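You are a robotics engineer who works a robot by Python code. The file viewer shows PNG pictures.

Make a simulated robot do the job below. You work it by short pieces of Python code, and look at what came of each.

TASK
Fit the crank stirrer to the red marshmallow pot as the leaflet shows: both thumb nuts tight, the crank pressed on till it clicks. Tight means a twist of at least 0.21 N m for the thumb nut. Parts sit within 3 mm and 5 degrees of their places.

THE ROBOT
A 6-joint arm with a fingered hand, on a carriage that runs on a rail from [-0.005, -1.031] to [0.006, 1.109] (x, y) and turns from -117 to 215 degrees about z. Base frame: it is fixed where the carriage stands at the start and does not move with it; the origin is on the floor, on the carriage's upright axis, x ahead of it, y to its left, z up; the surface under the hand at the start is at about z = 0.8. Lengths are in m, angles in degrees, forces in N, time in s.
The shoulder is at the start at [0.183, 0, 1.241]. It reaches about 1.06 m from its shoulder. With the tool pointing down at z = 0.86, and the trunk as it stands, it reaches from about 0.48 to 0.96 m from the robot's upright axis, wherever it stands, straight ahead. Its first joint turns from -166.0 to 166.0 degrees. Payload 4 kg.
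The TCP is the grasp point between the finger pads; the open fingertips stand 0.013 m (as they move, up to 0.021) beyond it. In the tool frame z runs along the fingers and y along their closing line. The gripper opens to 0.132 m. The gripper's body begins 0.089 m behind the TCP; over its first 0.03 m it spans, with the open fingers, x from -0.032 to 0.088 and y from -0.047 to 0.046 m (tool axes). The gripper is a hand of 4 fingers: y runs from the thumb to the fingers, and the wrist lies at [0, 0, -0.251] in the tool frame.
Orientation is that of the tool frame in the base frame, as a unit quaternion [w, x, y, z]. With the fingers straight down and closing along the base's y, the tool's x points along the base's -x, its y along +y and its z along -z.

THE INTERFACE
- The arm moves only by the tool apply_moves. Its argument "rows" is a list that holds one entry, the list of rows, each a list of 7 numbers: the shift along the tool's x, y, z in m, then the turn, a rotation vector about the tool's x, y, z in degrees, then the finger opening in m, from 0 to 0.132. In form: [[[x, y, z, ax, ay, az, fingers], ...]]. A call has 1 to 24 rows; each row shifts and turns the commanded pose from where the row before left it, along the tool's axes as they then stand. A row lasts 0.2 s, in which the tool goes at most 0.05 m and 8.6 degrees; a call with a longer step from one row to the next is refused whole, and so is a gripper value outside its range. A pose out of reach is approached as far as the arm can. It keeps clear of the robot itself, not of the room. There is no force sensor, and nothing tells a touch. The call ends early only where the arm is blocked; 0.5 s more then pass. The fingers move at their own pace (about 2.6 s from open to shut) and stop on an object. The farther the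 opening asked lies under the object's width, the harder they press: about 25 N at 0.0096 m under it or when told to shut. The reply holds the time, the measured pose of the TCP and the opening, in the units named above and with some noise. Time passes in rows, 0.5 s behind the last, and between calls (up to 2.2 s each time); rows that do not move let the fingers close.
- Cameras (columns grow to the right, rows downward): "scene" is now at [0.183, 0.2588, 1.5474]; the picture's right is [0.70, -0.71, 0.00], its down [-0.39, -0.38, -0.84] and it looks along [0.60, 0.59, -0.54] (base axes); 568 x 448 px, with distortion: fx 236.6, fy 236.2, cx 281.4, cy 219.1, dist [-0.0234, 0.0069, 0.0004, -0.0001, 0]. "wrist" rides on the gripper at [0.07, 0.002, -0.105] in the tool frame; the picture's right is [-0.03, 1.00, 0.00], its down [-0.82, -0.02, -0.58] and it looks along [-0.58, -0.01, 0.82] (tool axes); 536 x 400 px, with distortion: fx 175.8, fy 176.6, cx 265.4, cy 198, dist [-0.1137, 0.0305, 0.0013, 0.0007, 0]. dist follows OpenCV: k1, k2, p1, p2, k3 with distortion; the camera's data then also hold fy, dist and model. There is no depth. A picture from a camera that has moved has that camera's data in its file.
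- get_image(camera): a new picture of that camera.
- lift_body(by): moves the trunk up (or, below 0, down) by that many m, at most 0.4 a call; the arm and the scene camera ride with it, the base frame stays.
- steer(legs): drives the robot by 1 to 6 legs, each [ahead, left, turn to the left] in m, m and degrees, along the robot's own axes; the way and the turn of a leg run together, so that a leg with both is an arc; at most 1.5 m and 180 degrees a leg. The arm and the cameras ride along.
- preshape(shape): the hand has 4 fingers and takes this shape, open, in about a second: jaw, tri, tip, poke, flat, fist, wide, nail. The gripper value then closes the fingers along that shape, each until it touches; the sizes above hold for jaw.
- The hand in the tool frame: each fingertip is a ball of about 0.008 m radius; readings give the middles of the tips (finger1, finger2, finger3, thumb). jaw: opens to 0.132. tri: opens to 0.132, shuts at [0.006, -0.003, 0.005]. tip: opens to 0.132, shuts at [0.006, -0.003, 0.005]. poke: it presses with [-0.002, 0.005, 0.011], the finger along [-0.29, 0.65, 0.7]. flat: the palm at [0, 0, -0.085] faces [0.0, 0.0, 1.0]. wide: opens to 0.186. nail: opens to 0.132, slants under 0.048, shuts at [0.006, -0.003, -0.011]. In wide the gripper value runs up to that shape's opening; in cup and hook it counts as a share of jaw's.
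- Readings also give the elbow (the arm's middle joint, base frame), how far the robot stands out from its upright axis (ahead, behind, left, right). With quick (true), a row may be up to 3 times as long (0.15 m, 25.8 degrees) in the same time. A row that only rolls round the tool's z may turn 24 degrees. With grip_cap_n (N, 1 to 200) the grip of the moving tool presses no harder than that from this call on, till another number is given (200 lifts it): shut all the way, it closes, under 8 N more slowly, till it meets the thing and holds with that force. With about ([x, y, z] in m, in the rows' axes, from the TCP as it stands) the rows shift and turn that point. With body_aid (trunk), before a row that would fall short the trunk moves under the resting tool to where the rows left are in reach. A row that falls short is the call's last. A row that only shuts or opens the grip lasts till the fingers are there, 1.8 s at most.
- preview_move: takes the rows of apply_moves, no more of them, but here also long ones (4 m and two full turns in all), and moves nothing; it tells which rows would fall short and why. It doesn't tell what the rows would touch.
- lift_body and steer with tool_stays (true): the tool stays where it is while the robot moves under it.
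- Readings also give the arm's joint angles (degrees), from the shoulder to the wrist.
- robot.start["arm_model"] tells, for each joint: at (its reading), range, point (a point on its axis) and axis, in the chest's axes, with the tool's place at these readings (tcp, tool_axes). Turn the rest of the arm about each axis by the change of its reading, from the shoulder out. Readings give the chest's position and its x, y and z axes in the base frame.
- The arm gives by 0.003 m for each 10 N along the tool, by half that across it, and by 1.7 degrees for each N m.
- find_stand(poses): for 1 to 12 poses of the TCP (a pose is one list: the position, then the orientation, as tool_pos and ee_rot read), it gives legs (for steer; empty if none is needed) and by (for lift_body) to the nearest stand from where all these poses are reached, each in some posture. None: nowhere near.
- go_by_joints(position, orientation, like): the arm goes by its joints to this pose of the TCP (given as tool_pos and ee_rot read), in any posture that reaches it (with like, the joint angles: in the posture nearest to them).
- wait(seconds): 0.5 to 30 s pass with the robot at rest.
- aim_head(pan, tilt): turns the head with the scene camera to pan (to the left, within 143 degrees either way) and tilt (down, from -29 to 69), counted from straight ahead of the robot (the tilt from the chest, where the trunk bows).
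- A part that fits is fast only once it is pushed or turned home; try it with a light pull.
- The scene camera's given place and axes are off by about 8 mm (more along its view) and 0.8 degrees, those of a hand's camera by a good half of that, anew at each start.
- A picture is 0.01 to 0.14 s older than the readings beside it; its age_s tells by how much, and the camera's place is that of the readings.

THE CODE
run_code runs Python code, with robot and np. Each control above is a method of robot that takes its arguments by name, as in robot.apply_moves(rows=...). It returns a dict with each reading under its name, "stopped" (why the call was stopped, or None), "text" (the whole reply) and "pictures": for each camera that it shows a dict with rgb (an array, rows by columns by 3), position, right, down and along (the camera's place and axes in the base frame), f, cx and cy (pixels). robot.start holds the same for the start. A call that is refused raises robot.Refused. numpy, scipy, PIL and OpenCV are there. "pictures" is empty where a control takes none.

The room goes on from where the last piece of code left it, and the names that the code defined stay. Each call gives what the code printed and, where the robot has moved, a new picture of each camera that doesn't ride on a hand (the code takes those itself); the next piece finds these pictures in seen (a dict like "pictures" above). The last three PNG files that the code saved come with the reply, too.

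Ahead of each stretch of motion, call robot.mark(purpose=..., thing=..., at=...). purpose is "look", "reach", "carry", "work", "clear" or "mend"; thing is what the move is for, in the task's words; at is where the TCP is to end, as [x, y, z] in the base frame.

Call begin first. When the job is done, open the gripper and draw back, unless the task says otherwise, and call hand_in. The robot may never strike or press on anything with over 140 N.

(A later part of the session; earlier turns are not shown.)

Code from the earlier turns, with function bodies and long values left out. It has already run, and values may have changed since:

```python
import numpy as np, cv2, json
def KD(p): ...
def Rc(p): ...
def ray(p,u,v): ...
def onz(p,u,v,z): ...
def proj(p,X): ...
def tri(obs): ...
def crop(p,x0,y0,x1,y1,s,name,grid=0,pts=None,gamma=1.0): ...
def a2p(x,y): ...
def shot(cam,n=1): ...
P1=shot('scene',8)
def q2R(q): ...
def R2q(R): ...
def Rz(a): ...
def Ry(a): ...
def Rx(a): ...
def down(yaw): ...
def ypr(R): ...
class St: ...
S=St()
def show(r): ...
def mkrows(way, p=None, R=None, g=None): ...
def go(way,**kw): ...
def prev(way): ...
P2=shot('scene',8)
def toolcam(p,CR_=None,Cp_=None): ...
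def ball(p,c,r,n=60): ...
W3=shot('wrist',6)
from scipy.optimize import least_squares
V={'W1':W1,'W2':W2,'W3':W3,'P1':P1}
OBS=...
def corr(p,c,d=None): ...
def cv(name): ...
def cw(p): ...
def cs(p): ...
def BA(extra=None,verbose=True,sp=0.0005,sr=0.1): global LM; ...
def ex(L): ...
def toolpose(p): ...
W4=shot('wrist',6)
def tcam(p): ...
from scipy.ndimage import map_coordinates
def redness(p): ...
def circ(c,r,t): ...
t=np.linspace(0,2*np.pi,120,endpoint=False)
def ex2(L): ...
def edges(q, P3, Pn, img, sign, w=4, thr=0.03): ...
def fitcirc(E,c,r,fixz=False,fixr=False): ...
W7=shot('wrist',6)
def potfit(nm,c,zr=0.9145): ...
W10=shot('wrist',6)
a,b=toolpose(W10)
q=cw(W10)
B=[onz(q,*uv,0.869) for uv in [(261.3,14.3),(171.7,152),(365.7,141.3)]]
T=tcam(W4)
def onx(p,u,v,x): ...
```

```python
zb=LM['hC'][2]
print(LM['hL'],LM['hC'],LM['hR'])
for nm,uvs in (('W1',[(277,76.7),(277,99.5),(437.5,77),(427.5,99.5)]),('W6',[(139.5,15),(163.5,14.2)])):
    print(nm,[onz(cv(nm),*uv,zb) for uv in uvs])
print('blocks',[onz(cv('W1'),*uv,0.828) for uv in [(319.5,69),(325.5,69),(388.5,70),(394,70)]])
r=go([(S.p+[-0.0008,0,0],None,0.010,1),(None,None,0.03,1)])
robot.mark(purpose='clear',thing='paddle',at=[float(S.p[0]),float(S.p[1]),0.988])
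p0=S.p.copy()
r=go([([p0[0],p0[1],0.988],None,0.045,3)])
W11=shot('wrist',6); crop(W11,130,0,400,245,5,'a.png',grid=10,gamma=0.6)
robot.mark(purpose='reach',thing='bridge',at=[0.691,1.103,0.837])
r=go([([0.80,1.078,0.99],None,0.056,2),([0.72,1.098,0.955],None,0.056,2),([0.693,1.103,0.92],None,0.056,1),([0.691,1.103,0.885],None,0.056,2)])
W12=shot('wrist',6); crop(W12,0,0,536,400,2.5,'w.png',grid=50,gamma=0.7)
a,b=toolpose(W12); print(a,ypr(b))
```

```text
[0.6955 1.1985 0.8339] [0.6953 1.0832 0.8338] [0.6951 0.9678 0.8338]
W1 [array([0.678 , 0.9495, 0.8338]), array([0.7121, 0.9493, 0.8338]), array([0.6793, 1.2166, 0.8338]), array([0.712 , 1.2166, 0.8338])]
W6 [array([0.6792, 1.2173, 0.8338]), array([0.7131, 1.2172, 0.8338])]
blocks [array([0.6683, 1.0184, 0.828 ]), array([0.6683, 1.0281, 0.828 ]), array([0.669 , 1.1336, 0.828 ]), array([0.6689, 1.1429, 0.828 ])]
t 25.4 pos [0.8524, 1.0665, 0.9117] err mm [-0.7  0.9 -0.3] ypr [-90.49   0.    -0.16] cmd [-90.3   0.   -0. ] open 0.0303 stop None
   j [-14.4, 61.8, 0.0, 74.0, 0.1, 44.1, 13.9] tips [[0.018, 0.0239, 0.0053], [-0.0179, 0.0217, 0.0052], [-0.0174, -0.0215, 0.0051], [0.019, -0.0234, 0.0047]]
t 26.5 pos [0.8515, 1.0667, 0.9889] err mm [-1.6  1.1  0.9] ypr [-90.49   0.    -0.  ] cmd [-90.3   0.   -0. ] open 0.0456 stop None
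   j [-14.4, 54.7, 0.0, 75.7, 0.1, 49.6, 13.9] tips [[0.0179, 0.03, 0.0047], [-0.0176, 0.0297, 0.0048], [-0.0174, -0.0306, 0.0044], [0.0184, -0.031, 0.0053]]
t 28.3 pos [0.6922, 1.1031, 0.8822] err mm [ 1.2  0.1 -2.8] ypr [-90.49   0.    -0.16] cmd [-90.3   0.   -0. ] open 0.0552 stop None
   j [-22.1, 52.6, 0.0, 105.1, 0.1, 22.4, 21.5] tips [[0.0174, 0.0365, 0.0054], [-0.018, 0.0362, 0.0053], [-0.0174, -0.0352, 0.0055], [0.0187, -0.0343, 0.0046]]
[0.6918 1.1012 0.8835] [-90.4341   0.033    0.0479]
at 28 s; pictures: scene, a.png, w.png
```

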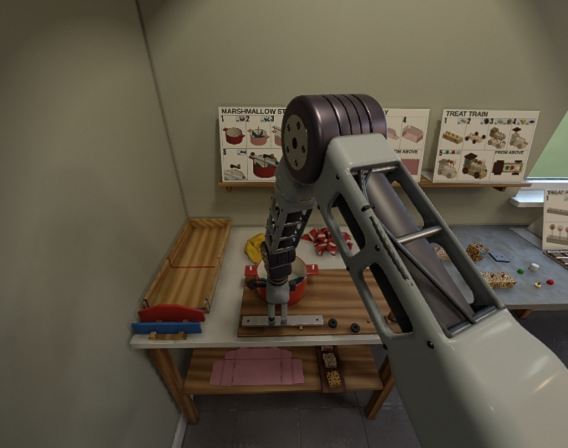

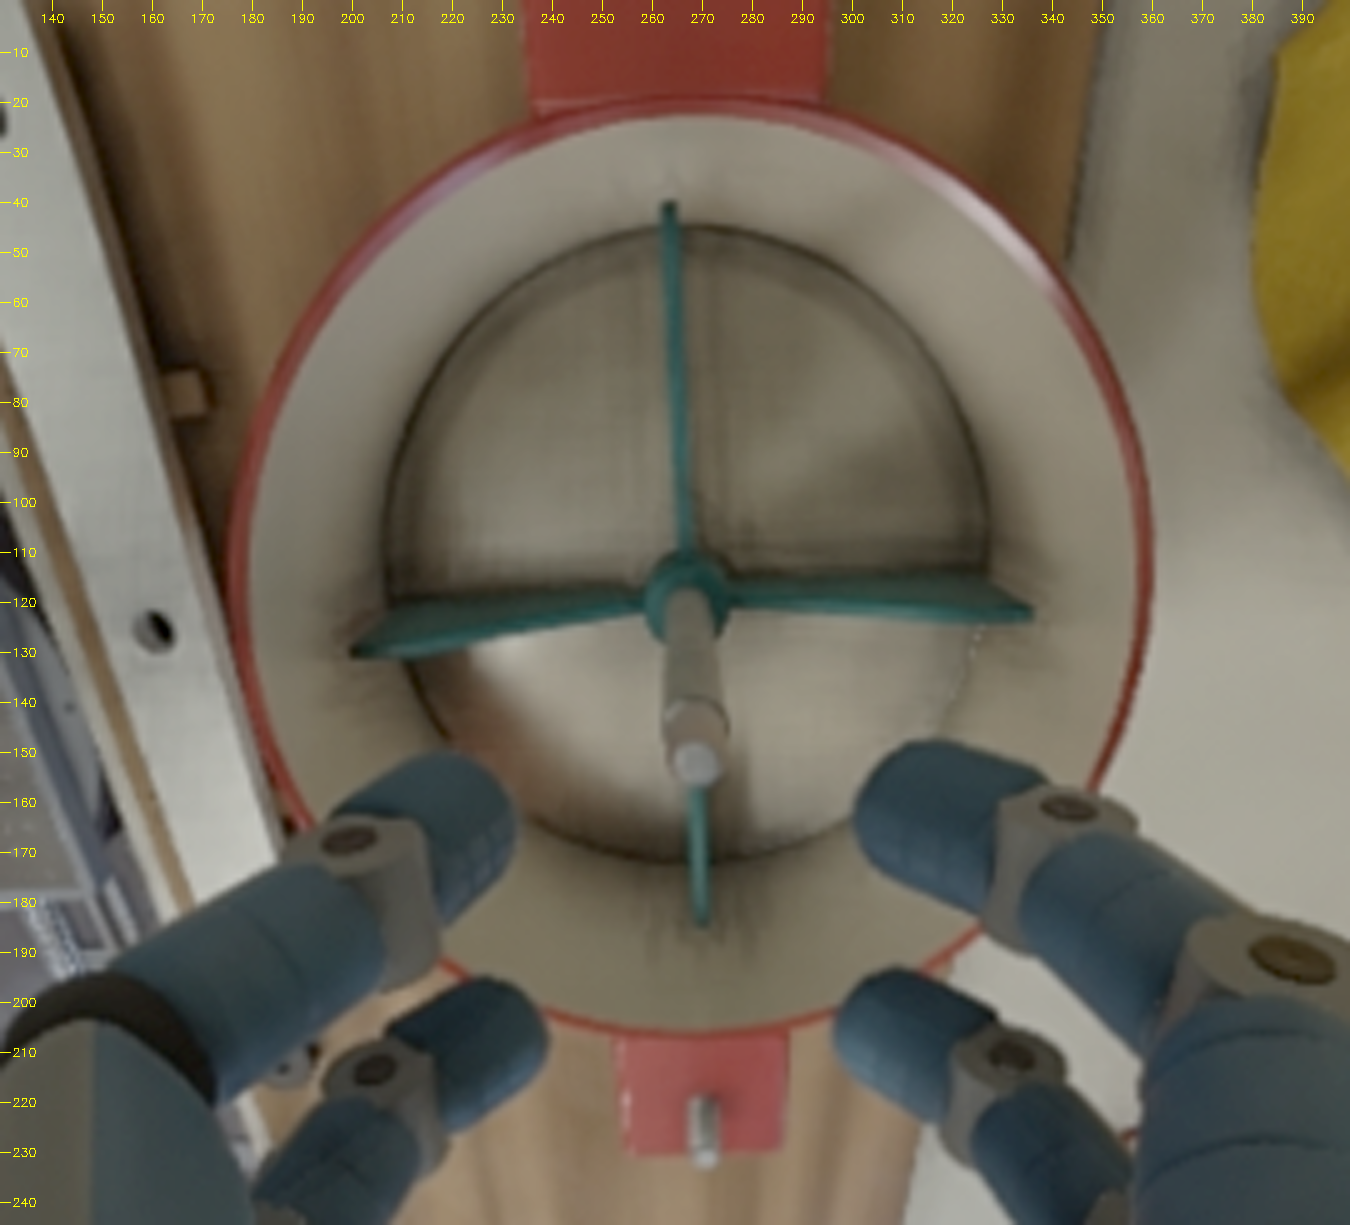

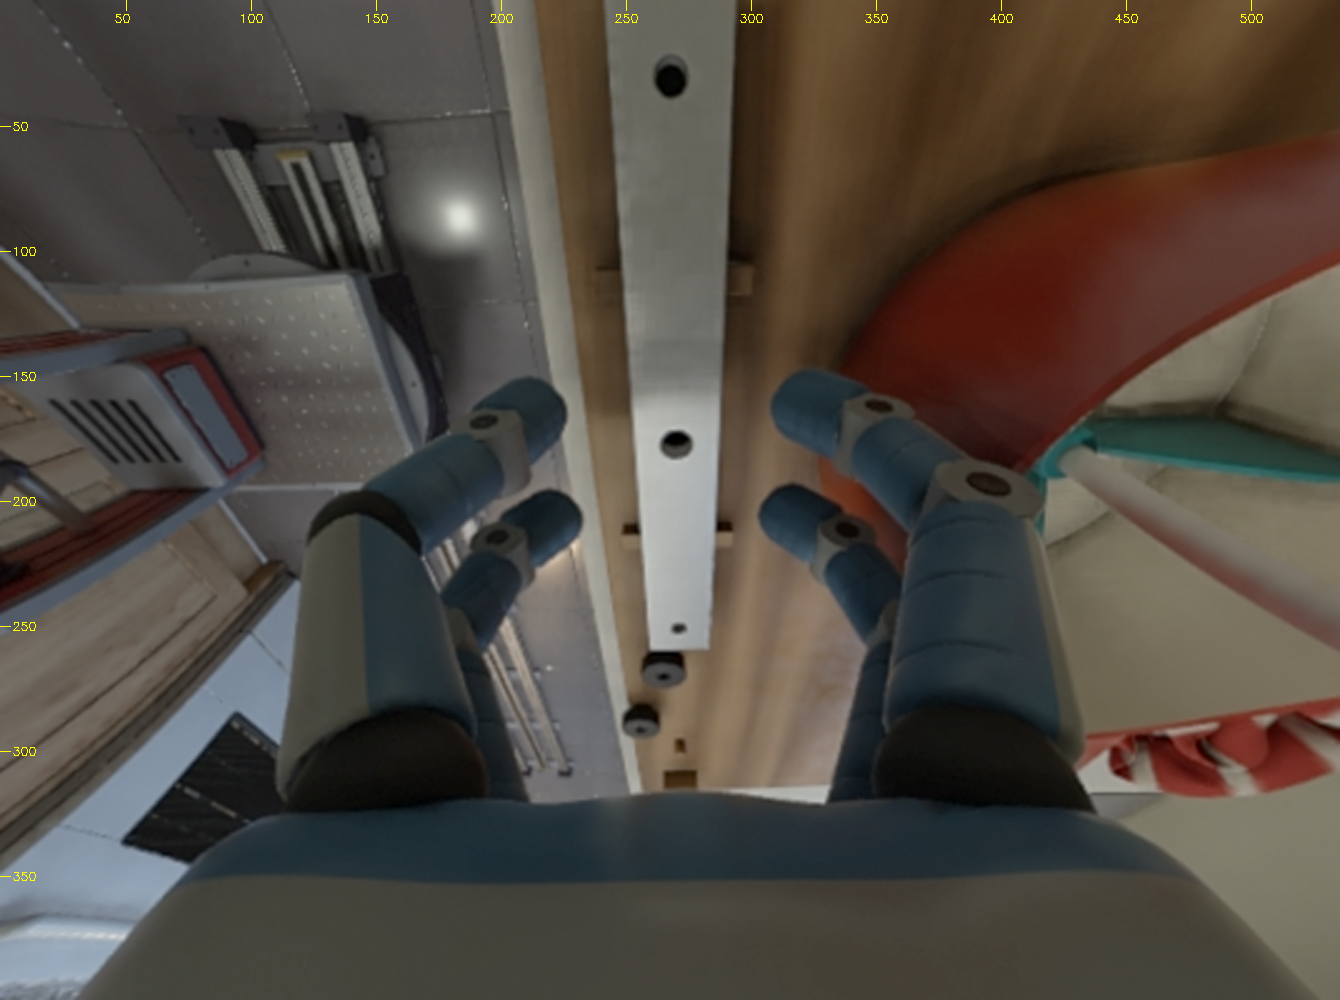

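```python
crop(W12,240,10,300,55,18,'a.png',grid=5,gamma=0.7)
crop(W12,240,160,300,305,9,'b.png',grid=10,gamma=0.7)
crop(W7,110,60,180,170,11,'c.png',grid=10,gamma=0.7)
```

```text
at 28 s; pictures: a.png, b.png, c.png
```

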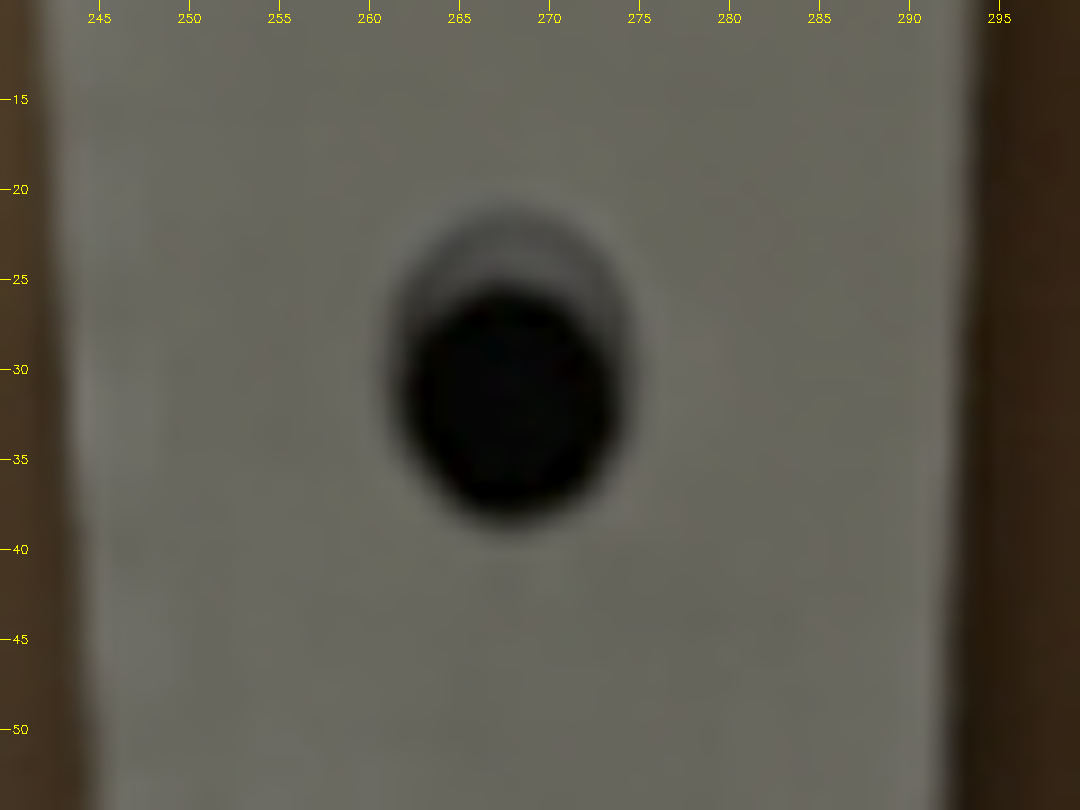

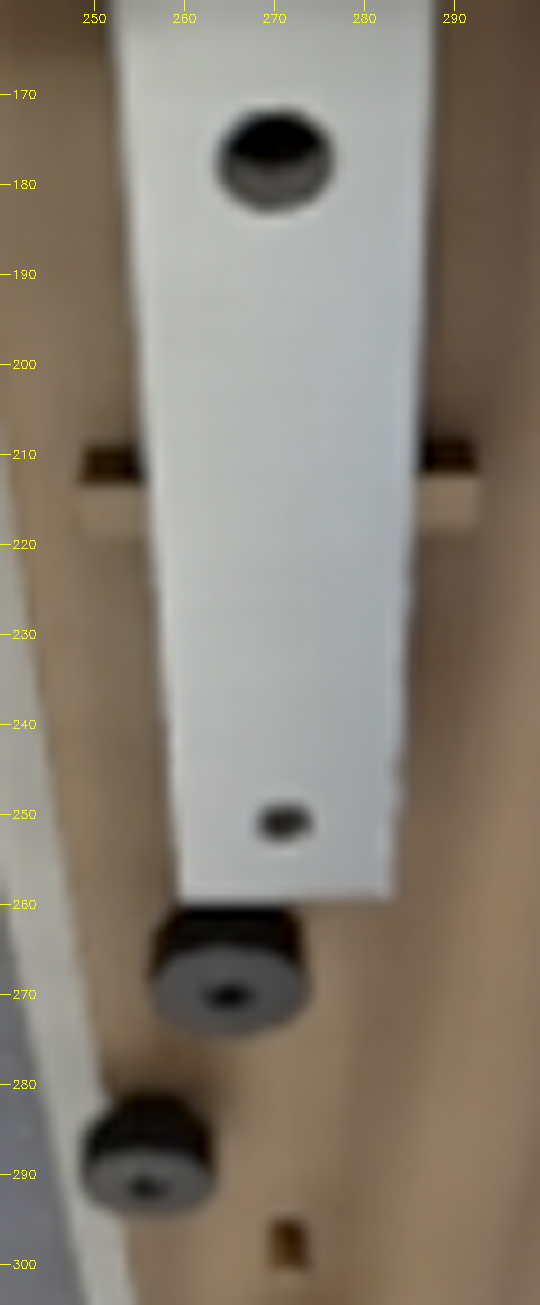

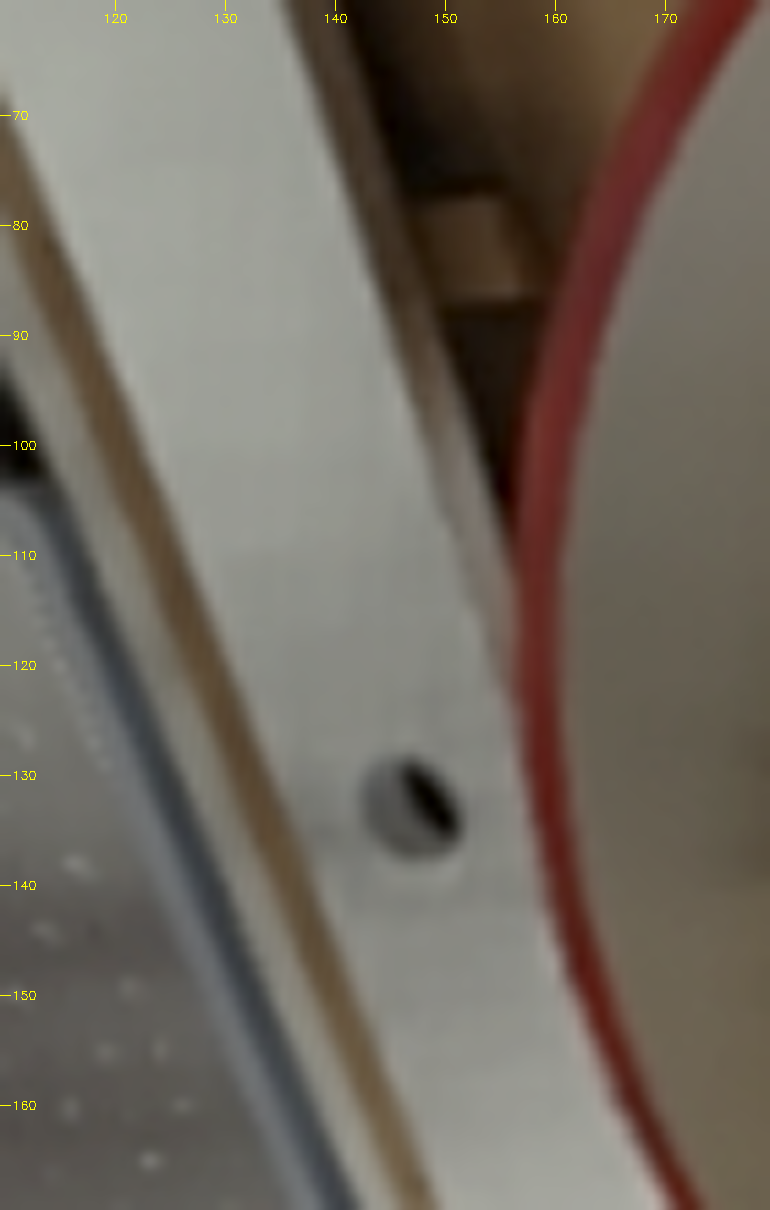

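```python
V['W12']=W12; V['W7']=W7; V['W11']=W11
OBS['hL']['W12']=(267.9,30); OBS['hC']['W12']=(270.1,177.4); OBS['hR']['W12']=(271.1,250.9); OBS['n1']['W12']=(265,270.1); OBS['n2']['W12']=(255.7,291.3)
OBS['hC']['W7']=(147,133); OBS['hC']['W11']=(160.4,125.8)
BA(ex)
zb=LM['hC'][2]
q=cv('W7'); e1=onz(q,145,90,zb); print('edge',e1, 'lower edge',onx(q,150,90,e1[0]))
q=cv('W12')
print('hole end',np.linalg.norm(onz(q,261.2,30,zb)-onz(q,274.6,30,zb)),np.linalg.norm(onz(q,268,21.3,zb)-onz(q,268,38.8,zb)))
print('hole c',np.linalg.norm(onz(q,263.7,177.4,zb)-onz(q,276.5,177.4,zb)))
e=onz(q,270.1,183.1,zb); o,d=ray(q,270.1,177.7); print('wall depth',e,o+d*(e[1]-o[1])/d[1])
print('width',onz(q,243.3,30,zb),onz(q,293,30,zb))
print(potfit('W11',[0.853,1.083],0.913),onz(cv('W11'),268.8,152.3,0.9603))
T=tcam(W12); print([onx(T,395,193,x) for x in (0.028,0.029,0.030)],[onx(T,415.5,199,x) for x in (0.027,0.028,0.029)])
```

```text
wrist mm [-0.65  1.39  0.55] deg [-0.34  0.22 -0.07] sd [0.77 1.73 2.35] [0.1  0.11 0.11] tool-frame mm [-1.44 -0.68 -0.35]
scene mm [-8.72  2.77 -2.3 ] deg [0.17 0.79 0.03] cost 36.54988451535383
peg [0.6947 0.7902 0.8245] [0.7 0.7 3. ]
n1 [0.6852 0.9164 0.8302] [0.6 0.7 3. ]
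n2 [0.6663 0.8459 0.8302] [0.7 0.7 3. ]
hR [0.6953 0.9683 0.8331] [0.6 0.7 2.9]
hC [0.6956 1.084  0.8331] [0.7 0.6 2.9]
hL [0.6959 1.1994 0.8332] [0.8 0.8 3. ]
boardFR [0.6559 0.6777 0.8118] [0.8 1.  3.1]
boardFL [0.6575 1.2321 0.8117] [1.  1.  3.1]
boardBR [0.9523 0.6763 0.8121] [0.7 1.  3.1]
knob [0.6947 0.7126 0.8655] [0.7 0.8 3. ]
b1 [0.8448 0.7611 0.8175] [0.7 0.7 3.2]
b2t [0.9154 0.8582 0.865 ] [0.7 0.6 3.1]
b3t [1.0127 0.7855 0.8647] [1.  0.7 3.1]
b4t [0.9407 0.688  0.8648] [0.7 1.1 3.2]
shafttop [0.9284 0.7732 0.9563] [0.6 0.6 3. ]
hubtop [0.928  0.7724 0.8428] [0.6 0.6 3.2]
crk1 [0.667  0.6432 0.8262] [0.9 1.1 3.2]
crk2 [0.6886 0.6396 0.8272] [0.8 1.1 3.2]
W1 [-0.2 -0.2  0.3] [ 0.03 -0.02 -0.12] {'shafttop': [-0.6, 0.1]}
W2 [0.3 0.1 0.5] [ 0.02 -0.08 -0.04] {'b2t': [0.1, -0.7]}
W3 [-0.  -0.1  0. ] [-0.06  0.07  0.05] {}
P1 [-0.  0. -0.] [-0.01 -0.   -0.01] {'peg': [-0.5, -0.6]}
W4 [-0.3  0.4 -0.5] [ 0.04  0.02 -0.01] {}
W6 [ 0.1 -0.1 -0.1] [ 0.02 -0.    0.01] {}
W8 [ 0.3  0.5 -0.1] [ 0.13 -0.05  0.02] {}
W12 [-0.2 -0.2 -0.2] [0.03 0.01 0.04] {}
W7 [-0.2 -0.2  0.2] [-0.04  0.05  0.02] {}
W11 [ 0.2 -0.1 -0.1] [-0.02 -0.05  0.02] {}
edge [0.7129 1.1358 0.8331] lower edge [0.7129 1.1353 0.8222]
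hole end 0.0091541306999358 0.009491715640261576
hole c 0.01285031262284593
wall depth [0.6955 1.0775 0.8331] [0.6958 1.0775 0.8218]
width [0.6791 1.2    0.8331] [0.7131 1.199  0.8331]
(array([0.8526, 1.0837, 0.0902]), np.float64(0.1326589834433345), 93) [0.8524 1.0839 0.9603]
[array([ 0.028 ,  0.0559, -0.046 ]), array([ 0.029 ,  0.0546, -0.0474]), array([ 0.03  ,  0.0532, -0.0489])] [array([ 0.027 ,  0.0638, -0.0492]), array([ 0.028 ,  0.0623, -0.0505]), array([ 0.029 ,  0.0608, -0.0519])]
at 28 s; pictures: none, as the robot has not moved
```

```python
r=go([([0.693,1.104,0.85],down(-90.2),0.048,2),([0.693,1.104,0.835],None,0.048,2)])
W13=shot('wrist',6); crop(W13,130,0,450,320,4,'a.png',grid=10,gamma=0.7)
a,b=toolpose(W13); print(a,ypr(b))
```

```text
t 29.5 pos [0.6919, 1.1047, 0.8339] err mm [-1.1  0.7 -1.1] ypr [-90.49   0.    -0.16] cmd [-90.2   0.   -0. ] open 0.0483 stop None
   j [-22.2, 58.5, 0.0, 102.7, 0.2, 18.8, 21.6] tips [[0.0175, 0.0317, 0.0042], [-0.0176, 0.0326, 0.0064], [-0.0192, -0.0315, 0.0053], [0.0193, -0.0314, 0.0052]]
[0.6915 1.1032 0.8348] [-90.4462  -0.0145  -0.0085]
at 30 s; pictures: scene, a.png
```

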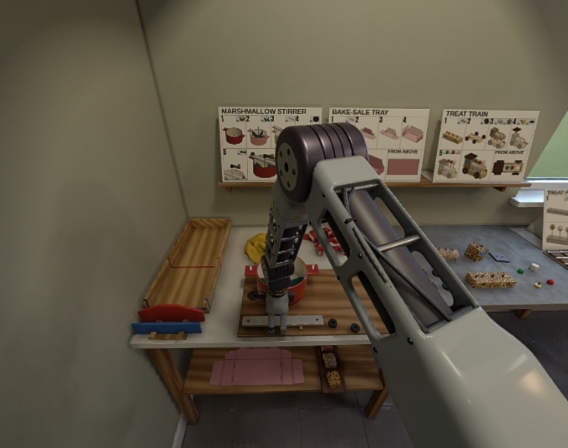

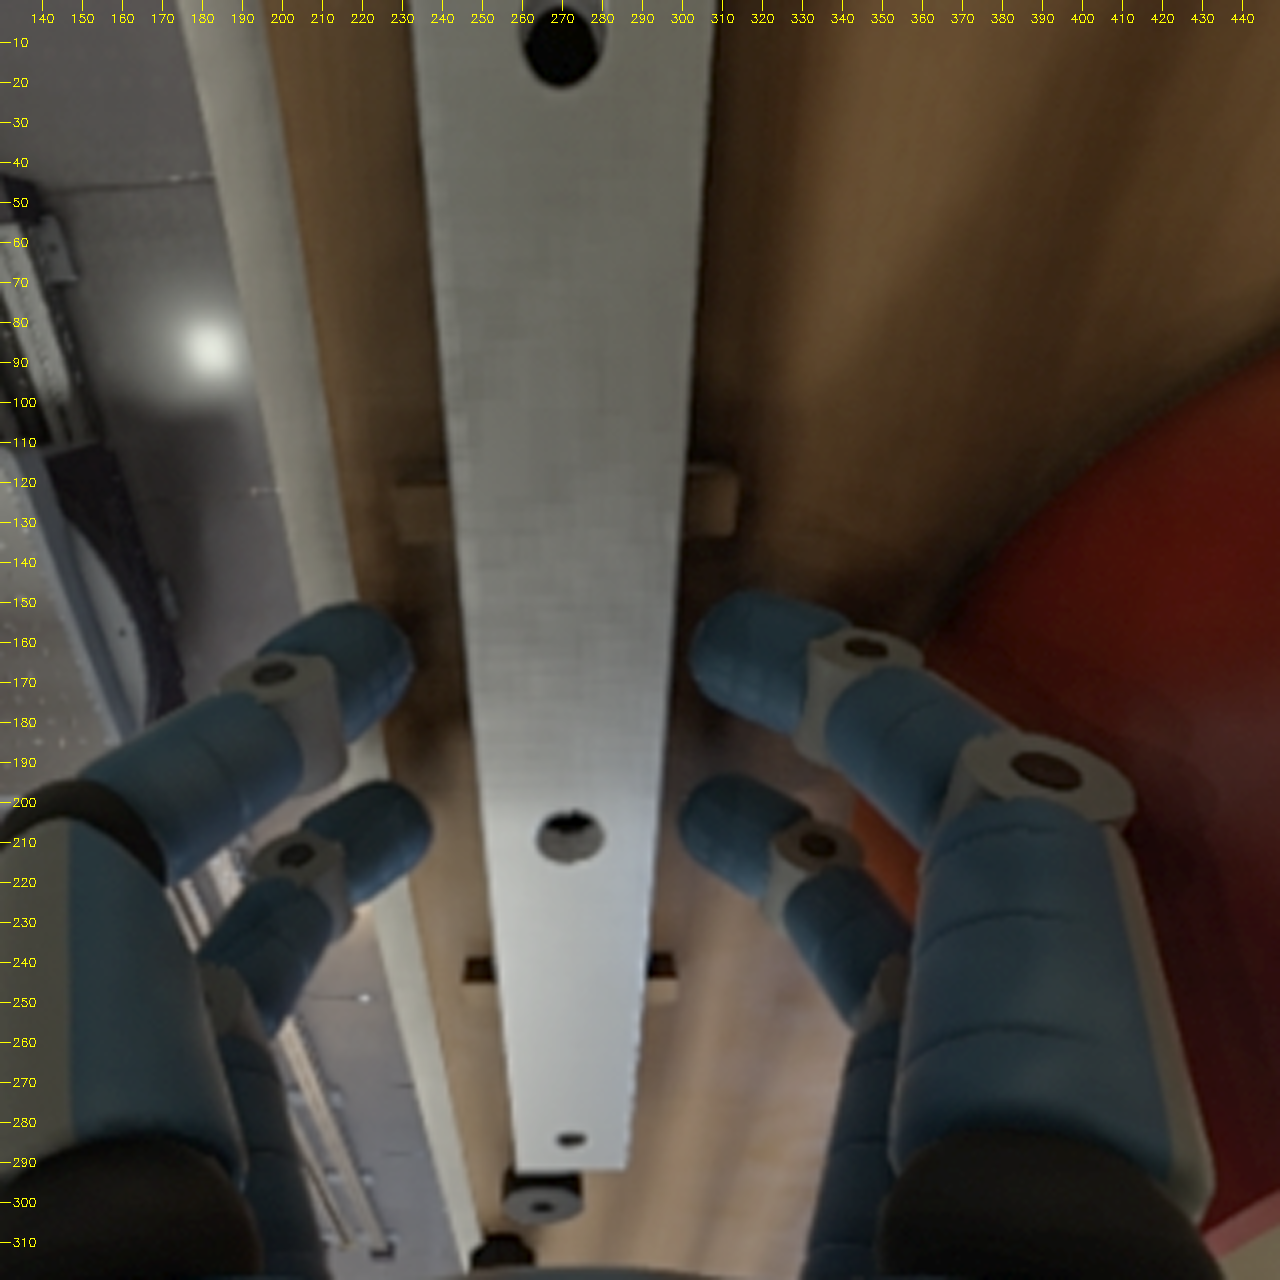

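```python
r=go([(S.p+[0.003,0.003,-0.0015],None,0.042,1),(None,None,0.0,1)],grip_cap_n=15)
W14=shot('wrist',6); crop(W14,130,0,450,320,4,'a.png',grid=10,gamma=0.7)
a,b=toolpose(W14); print(a,ypr(b))
```

```text
t 31.1 pos [0.6951, 1.1067, 0.8319] err mm [-0.9 -0.3 -1.6] ypr [-90.32   0.    -0.16] cmd [-90.2   0.   -0. ] open 0.0301 stop None
   j [-22.4, 58.9, 0.0, 102.0, 0.2, 19.1, 21.7] tips [[0.0173, 0.0229, 0.0047], [-0.0183, 0.0231, 0.0047], [-0.018, -0.021, 0.0046], [0.0184, -0.0206, 0.005]]
[0.6923 1.105  0.8329] [-90.4063  -0.0351  -0.0088]
at 31 s; pictures: scene, a.png
```

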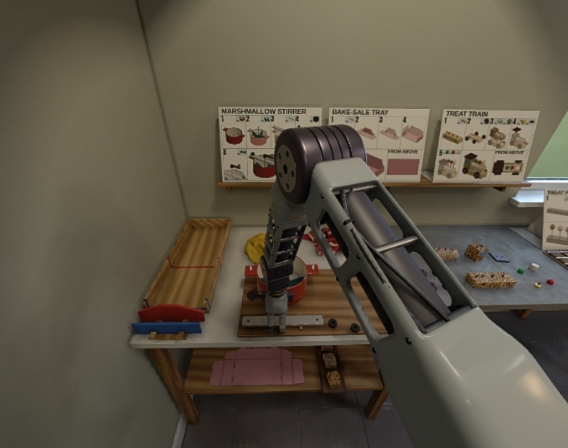

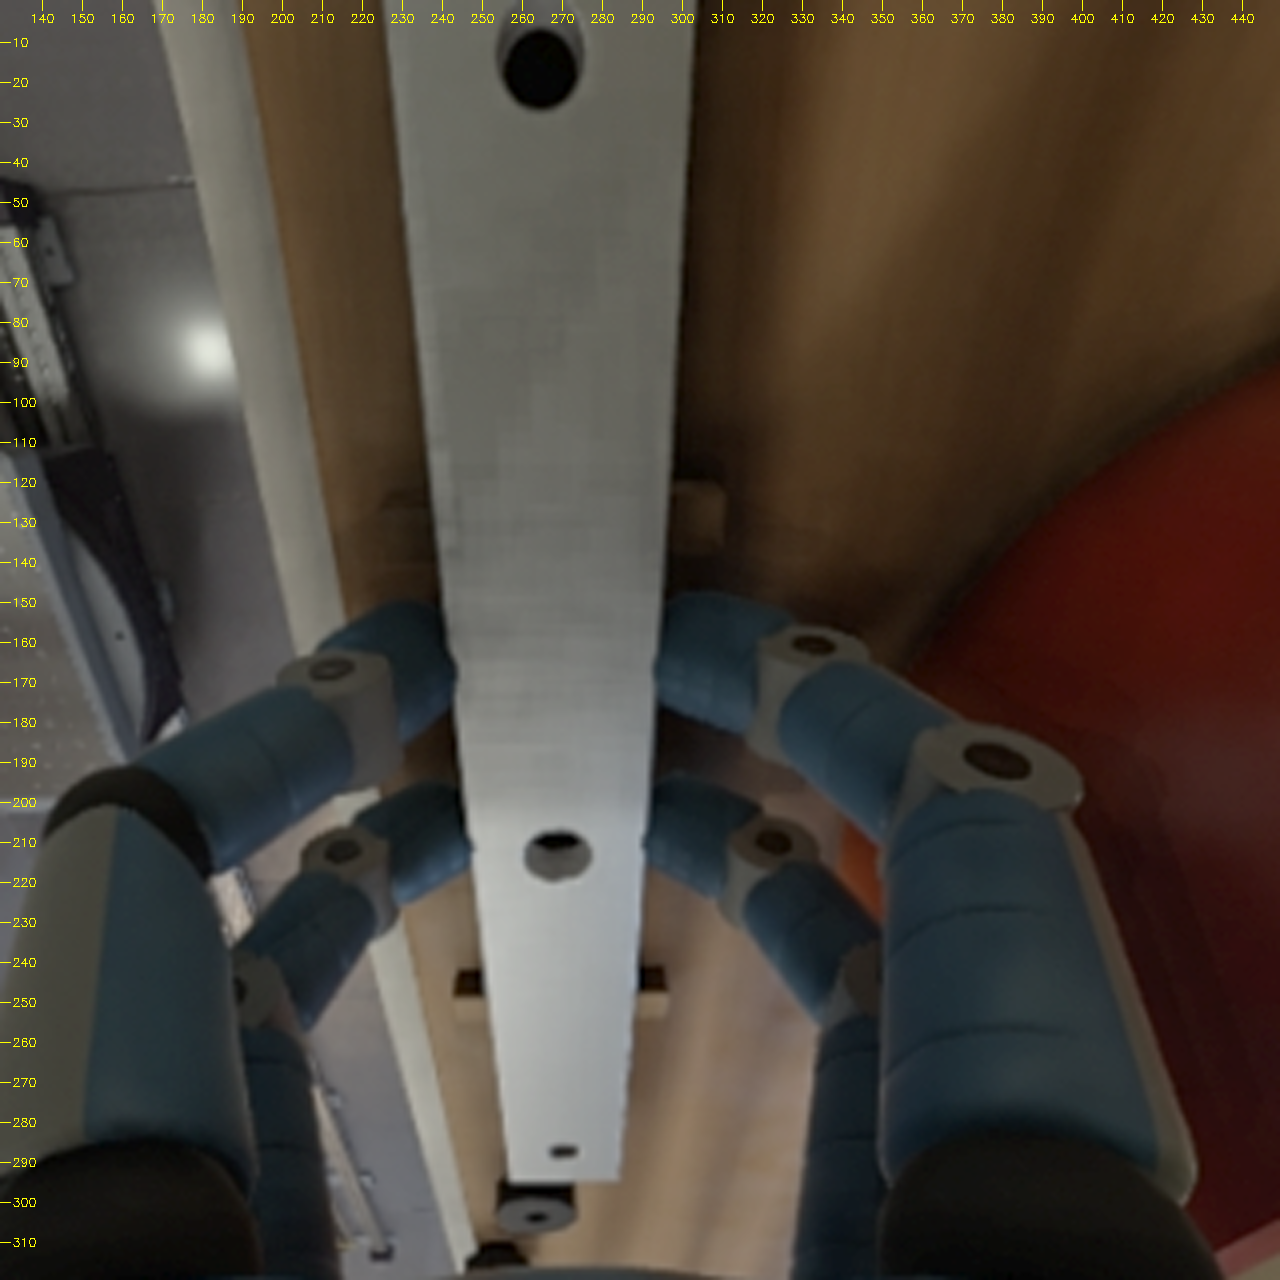

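```python
robot.mark(purpose='carry',thing='bridge',at=[0.8535,1.106,0.923])
p0=S.p.copy(); Rb=down(-89.6)
way=[(p0+[0,0,0.008],None,None,1),(p0+[-0.001,0,0.03],None,None,1),(p0+[0,0,0.10],None,None,2),([0.715,1.107,0.97],None,None,1),([0.75,1.107,0.99],Rb,None,1),([0.83,1.1065,0.992],None,None,2),([0.85,1.106,0.988],None,None,1),([0.8535,1.106,0.981],None,None,2)]
r=go(way)
W15=shot('wrist',6); crop(W15,130,0,450,320,4,'a.png',grid=10,gamma=0.7)
a,b=toolpose(W15); print(a,ypr(b))
P15=shot('scene',8); crop(P15,235,225,330,315,12,'c.png',grid=10,gamma=0.7)
```

```text
t 33.8 pos [0.8525, 1.1066, 0.9811] err mm [-1.   0.6  0.1] ypr [-89.68   0.16  -0.  ] cmd [-89.6   0.   -0. ] open 0.0303 stop None
   j [-17.6, 57.0, 0.0, 72.0, 0.2, 51.1, 16.2] tips [[0.0173, 0.0229, 0.0047], [-0.0183, 0.0231, 0.0047], [-0.018, -0.021, 0.0046], [0.0184, -0.0206, 0.005]]
[0.8517 1.1069 0.982 ] [-89.6565   0.2189   0.1098]
at 34 s; pictures: scene, a.png, c.png
```

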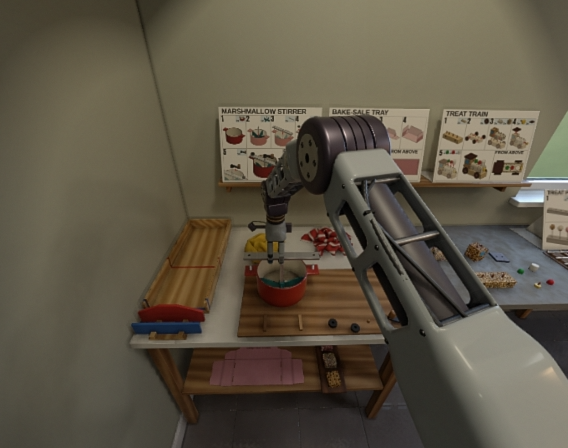

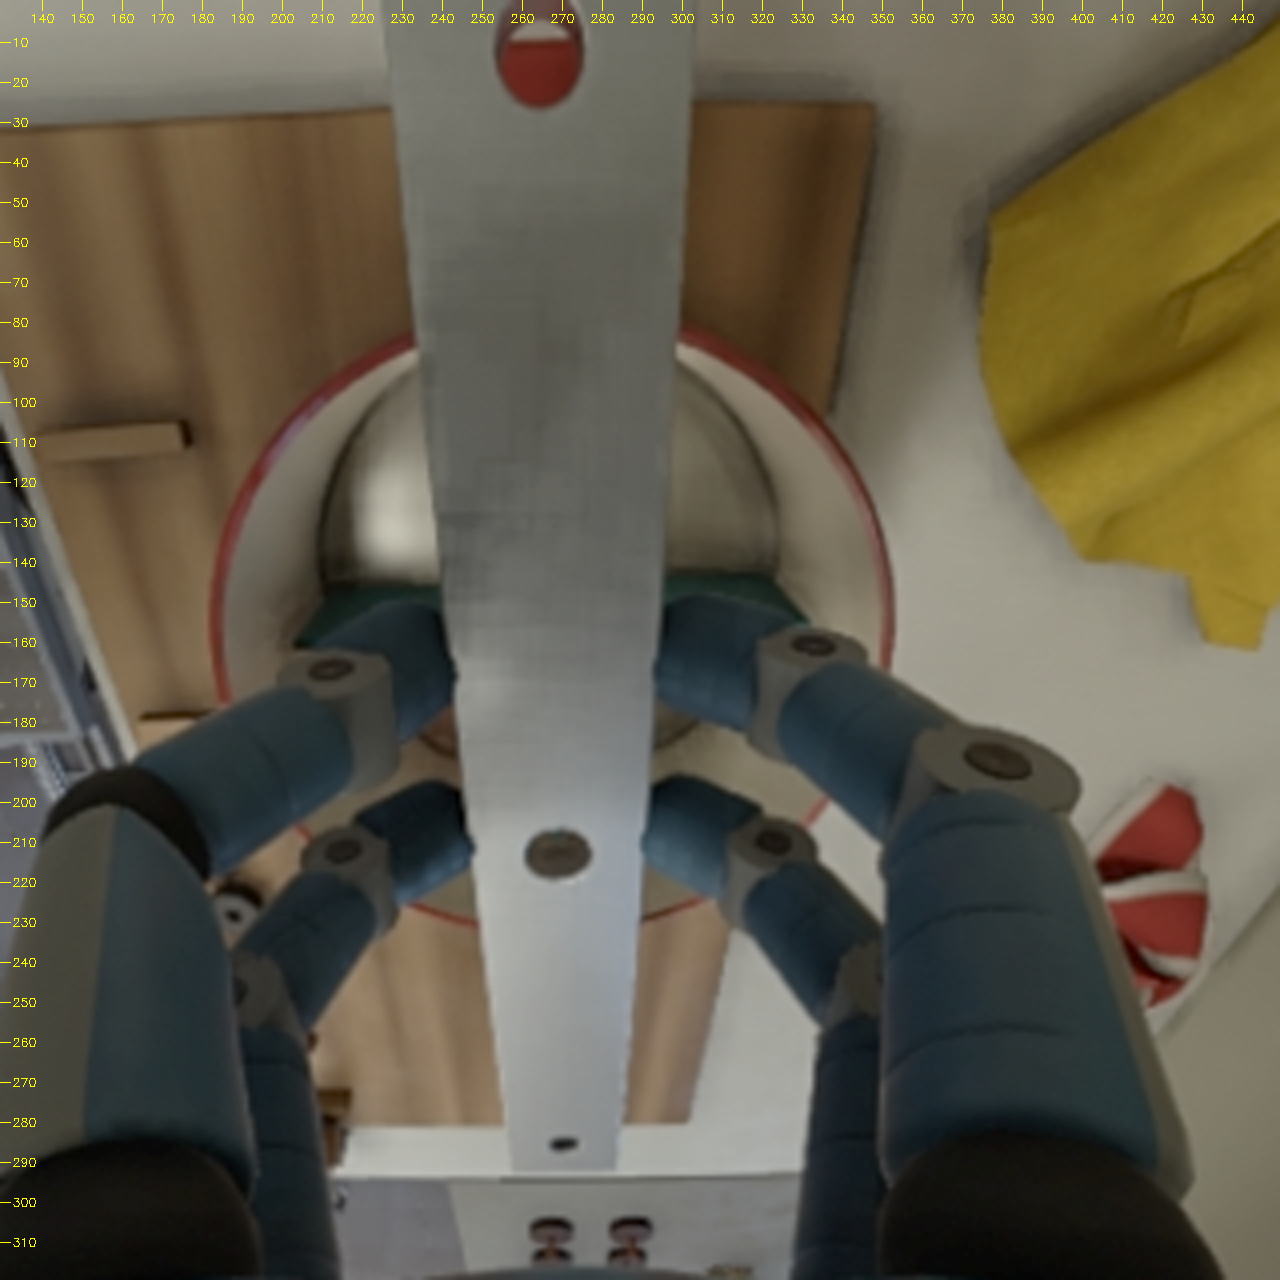

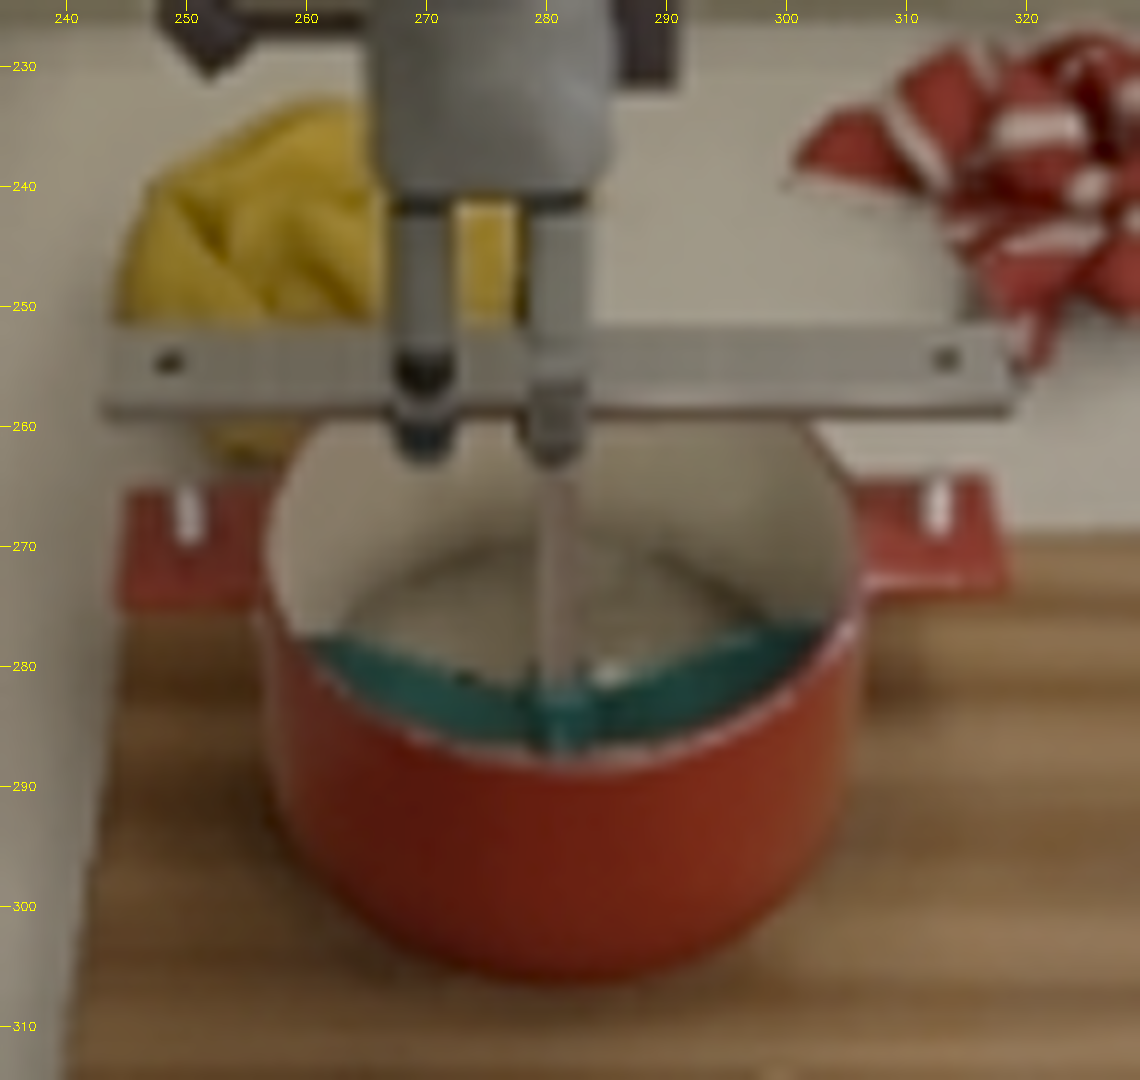

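```python
def seg(a,b,n): return np.linspace(a,b,n)
def findedges(q,curves,w=3,thr=3,mask=None):
    im=q['rgb'].astype(float); out=[]
    ss=np.arange(-w,w+.01,0.1)
    for ci,C in enumerate(curves):
        a=proj(q,C); tg=np.gradient(a,axis=0)
        for i,u in enumerate(a):
            if mask is not None and not mask(*u): continue
            nn=np.array([tg[i,1],-tg[i,0]]); nn/=np.linalg.norm(nn)
            pp=u+np.outer(ss,nn)
            if pp.min()<0.5 or pp[:,0].max()>im.shape[1]-2 or pp[:,1].max()>im.shape[0]-2: continue
            x0,y0=np.maximum(np.floor(pp.min(0)).astype(int)-4,0); x1,y1=np.ceil(pp.max(0)).astype(int)+5
            sub=im[y0:y1,x0:x1]
            val=np.array([map_coordinates(sub[...,c],[pp[:,1]-y0,pp[:,0]-x0],order=3,mode='nearest') for c in range(3)])
            g=np.linalg.norm(np.gradient(val,ss,axis=1),axis=0); k=np.argmax(g)
            if 2<k<len(ss)-3 and g[k]>thr: out.append((ci,i,pp[k],nn))
    return out
def fitmodel(views,model,x0,sd,ws=(3,2,1.5),thr=3,verbose=True):
    # views: list of (q,mask,curve indices or None)
    x0=np.array(x0,float); x=x0.copy(); sd=np.array(sd,float)
    for w in ws:
        cur=model(x); F=[]
        for q,mask,idx in views:
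            idx=list(range(len(cur))) if idx is None else idx
            F.append([(idx[c],i,u,n) for c,i,u,n in findedges(q,[cur[j] for j in idx],w,thr,mask)])
        def f(y):
            xx=x0+y*sd; cur=model(xx); res=[y*0.3]
            for (q,_,_),E in zip(views,F):
                if not E: continue
                a=proj(q,[cur[c][i] for c,i,_,_ in E]); res.append(((a-np.array([e[2] for e in E]))*np.array([e[3] for e in E])).sum(1))
            return np.concatenate(res)
        sol=least_squares(f,(x-x0)/sd,loss='cauchy',f_scale=0.4); x=x0+sol.x*sd
    if verbose: print('n',len(sol.fun),'med',np.median(abs(sol.fun)).round(3))
    return x
tt=np.linspace(0,2*np.pi,24,endpoint=False)
def bridge_model(x):
    # centre hole top xyz, yaw, pitch (about base x), roll (about base y), half width, half length, hole dist
    R=Rz(x[3])@Rx(x[4])@Ry(x[5]); hw,hl,hd=x[6:9]
    C=[seg([-hw,-hl+.004,0],[-hw,hl,0],60),seg([hw,-hl+.004,0],[hw,hl,0],60),seg([-hw+.003,-hl,0],[hw-.003,-hl,0],10),circ([0,0,0],0.0064,tt),circ([0,hd,0],0.0046,tt),circ([0,-hd,0],0.0046,tt[::2])]
    return [c@R.T+x[:3] for c in C]
def bmask(u,v): return not(145<v<225 and (u<255 or u>283))
xb=fitmodel([(cv('W12'),None,None)],bridge_model,[0.6956,1.084,0.8331,-0.2,0,0,0.017,0.134,0.1155],[.003,.003,1e-5,1,.01,.01,.001,.002,.002]); print(xb)
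print(fitmodel([(cw(W13),None,None)],bridge_model,xb,[.003,.003,.003,1,1,.01,1e-6,1e-6,1e-6]))
BD=xb[6:9]
q=cw(W15)
xb15=fitmodel([(q,bmask,None)],bridge_model,[0.853,1.084,0.983,0.3,0.8,0,*BD],[.003,.003,.003,1,2,1,1e-6,1e-6,1e-6],ws=(5,3,2,1.5)); print(xb15)
def pot_model(x):
    # cx,cy,z rim,yaw,r_in,r_out,ear half width,ear end,stud dist
    R=Rz(x[3]); c=x[:3]; hw,ee,sd_=x[6:9]
    C=[circ([0,0,0],x[4],t)]
    for sg in (1,-1):
        C+=[seg([-hw,sg*.096,0],[-hw,sg*(ee-.003),0],14),seg([hw,sg*.096,0],[hw,sg*(ee-.003),0],14),seg([-hw+.003,sg*ee,0],[hw-.003,sg*ee,0],14)]
        C+=[seg([-.004,sg*sd_,.003],[-.004,sg*sd_,.018],8),seg([.004,sg*sd_,.003],[.004,sg*sd_,.018],8)]
    return [k@R.T+c for k in C]
xp=fitmodel([(cv('W11'),None,None)],pot_model,[0.8526,1.0837,0.9128,0.3,0.090,0.093,0.023,0.138,0.1155],[.003,.003,.003,1,1e-6,1e-6,.002,.004,1e-6]); print(xp)
crop(cv('W11'),130,0,400,245,5,'a.png',grid=10,gamma=0.6,pts=proj(cv('W11'),np.vstack(pot_model(xp))))
xp15=fitmodel([(q,lambda u,v:(u<232 or u>303) and v<150 or (v<172 and (u<195 or u>345)) or (v>222 and (228<u<249 or 291<u<308)),[0])],pot_model,xp,[.003,.003,.002,1e-6,1e-6,1e-6,1e-6,1e-6,1e-6]); print(xp15)
crop(q,130,0,450,320,4,'b.png',grid=10,gamma=0.7,pts=proj(q,np.vstack(bridge_model(xb15)+pot_model(xp15)[:1])))
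```

```text
n 195 med 0.118
[ 0.6958  1.0839  0.8331 -0.0954 -0.0009  0.      0.0168  0.1355  0.1155]
n 183 med 0.192
[ 0.6959  1.0845  0.8328 -0.1639 -0.156   0.0001  0.0168  0.1355  0.1155]
n 151 med 0.229
[0.854  1.0858 0.9819 0.6666 0.703  0.0826 0.0168 0.1355 0.1155]
n 173 med 0.15
[0.8527 1.0837 0.9134 0.3297 0.09   0.093  0.0231 0.1349 0.1155]
n 51 med 0.087
[0.8532 1.0851 0.9142 0.3297 0.09   0.093  0.0231 0.1349 0.1155]
at 34 s; pictures: a.png, b.png
```

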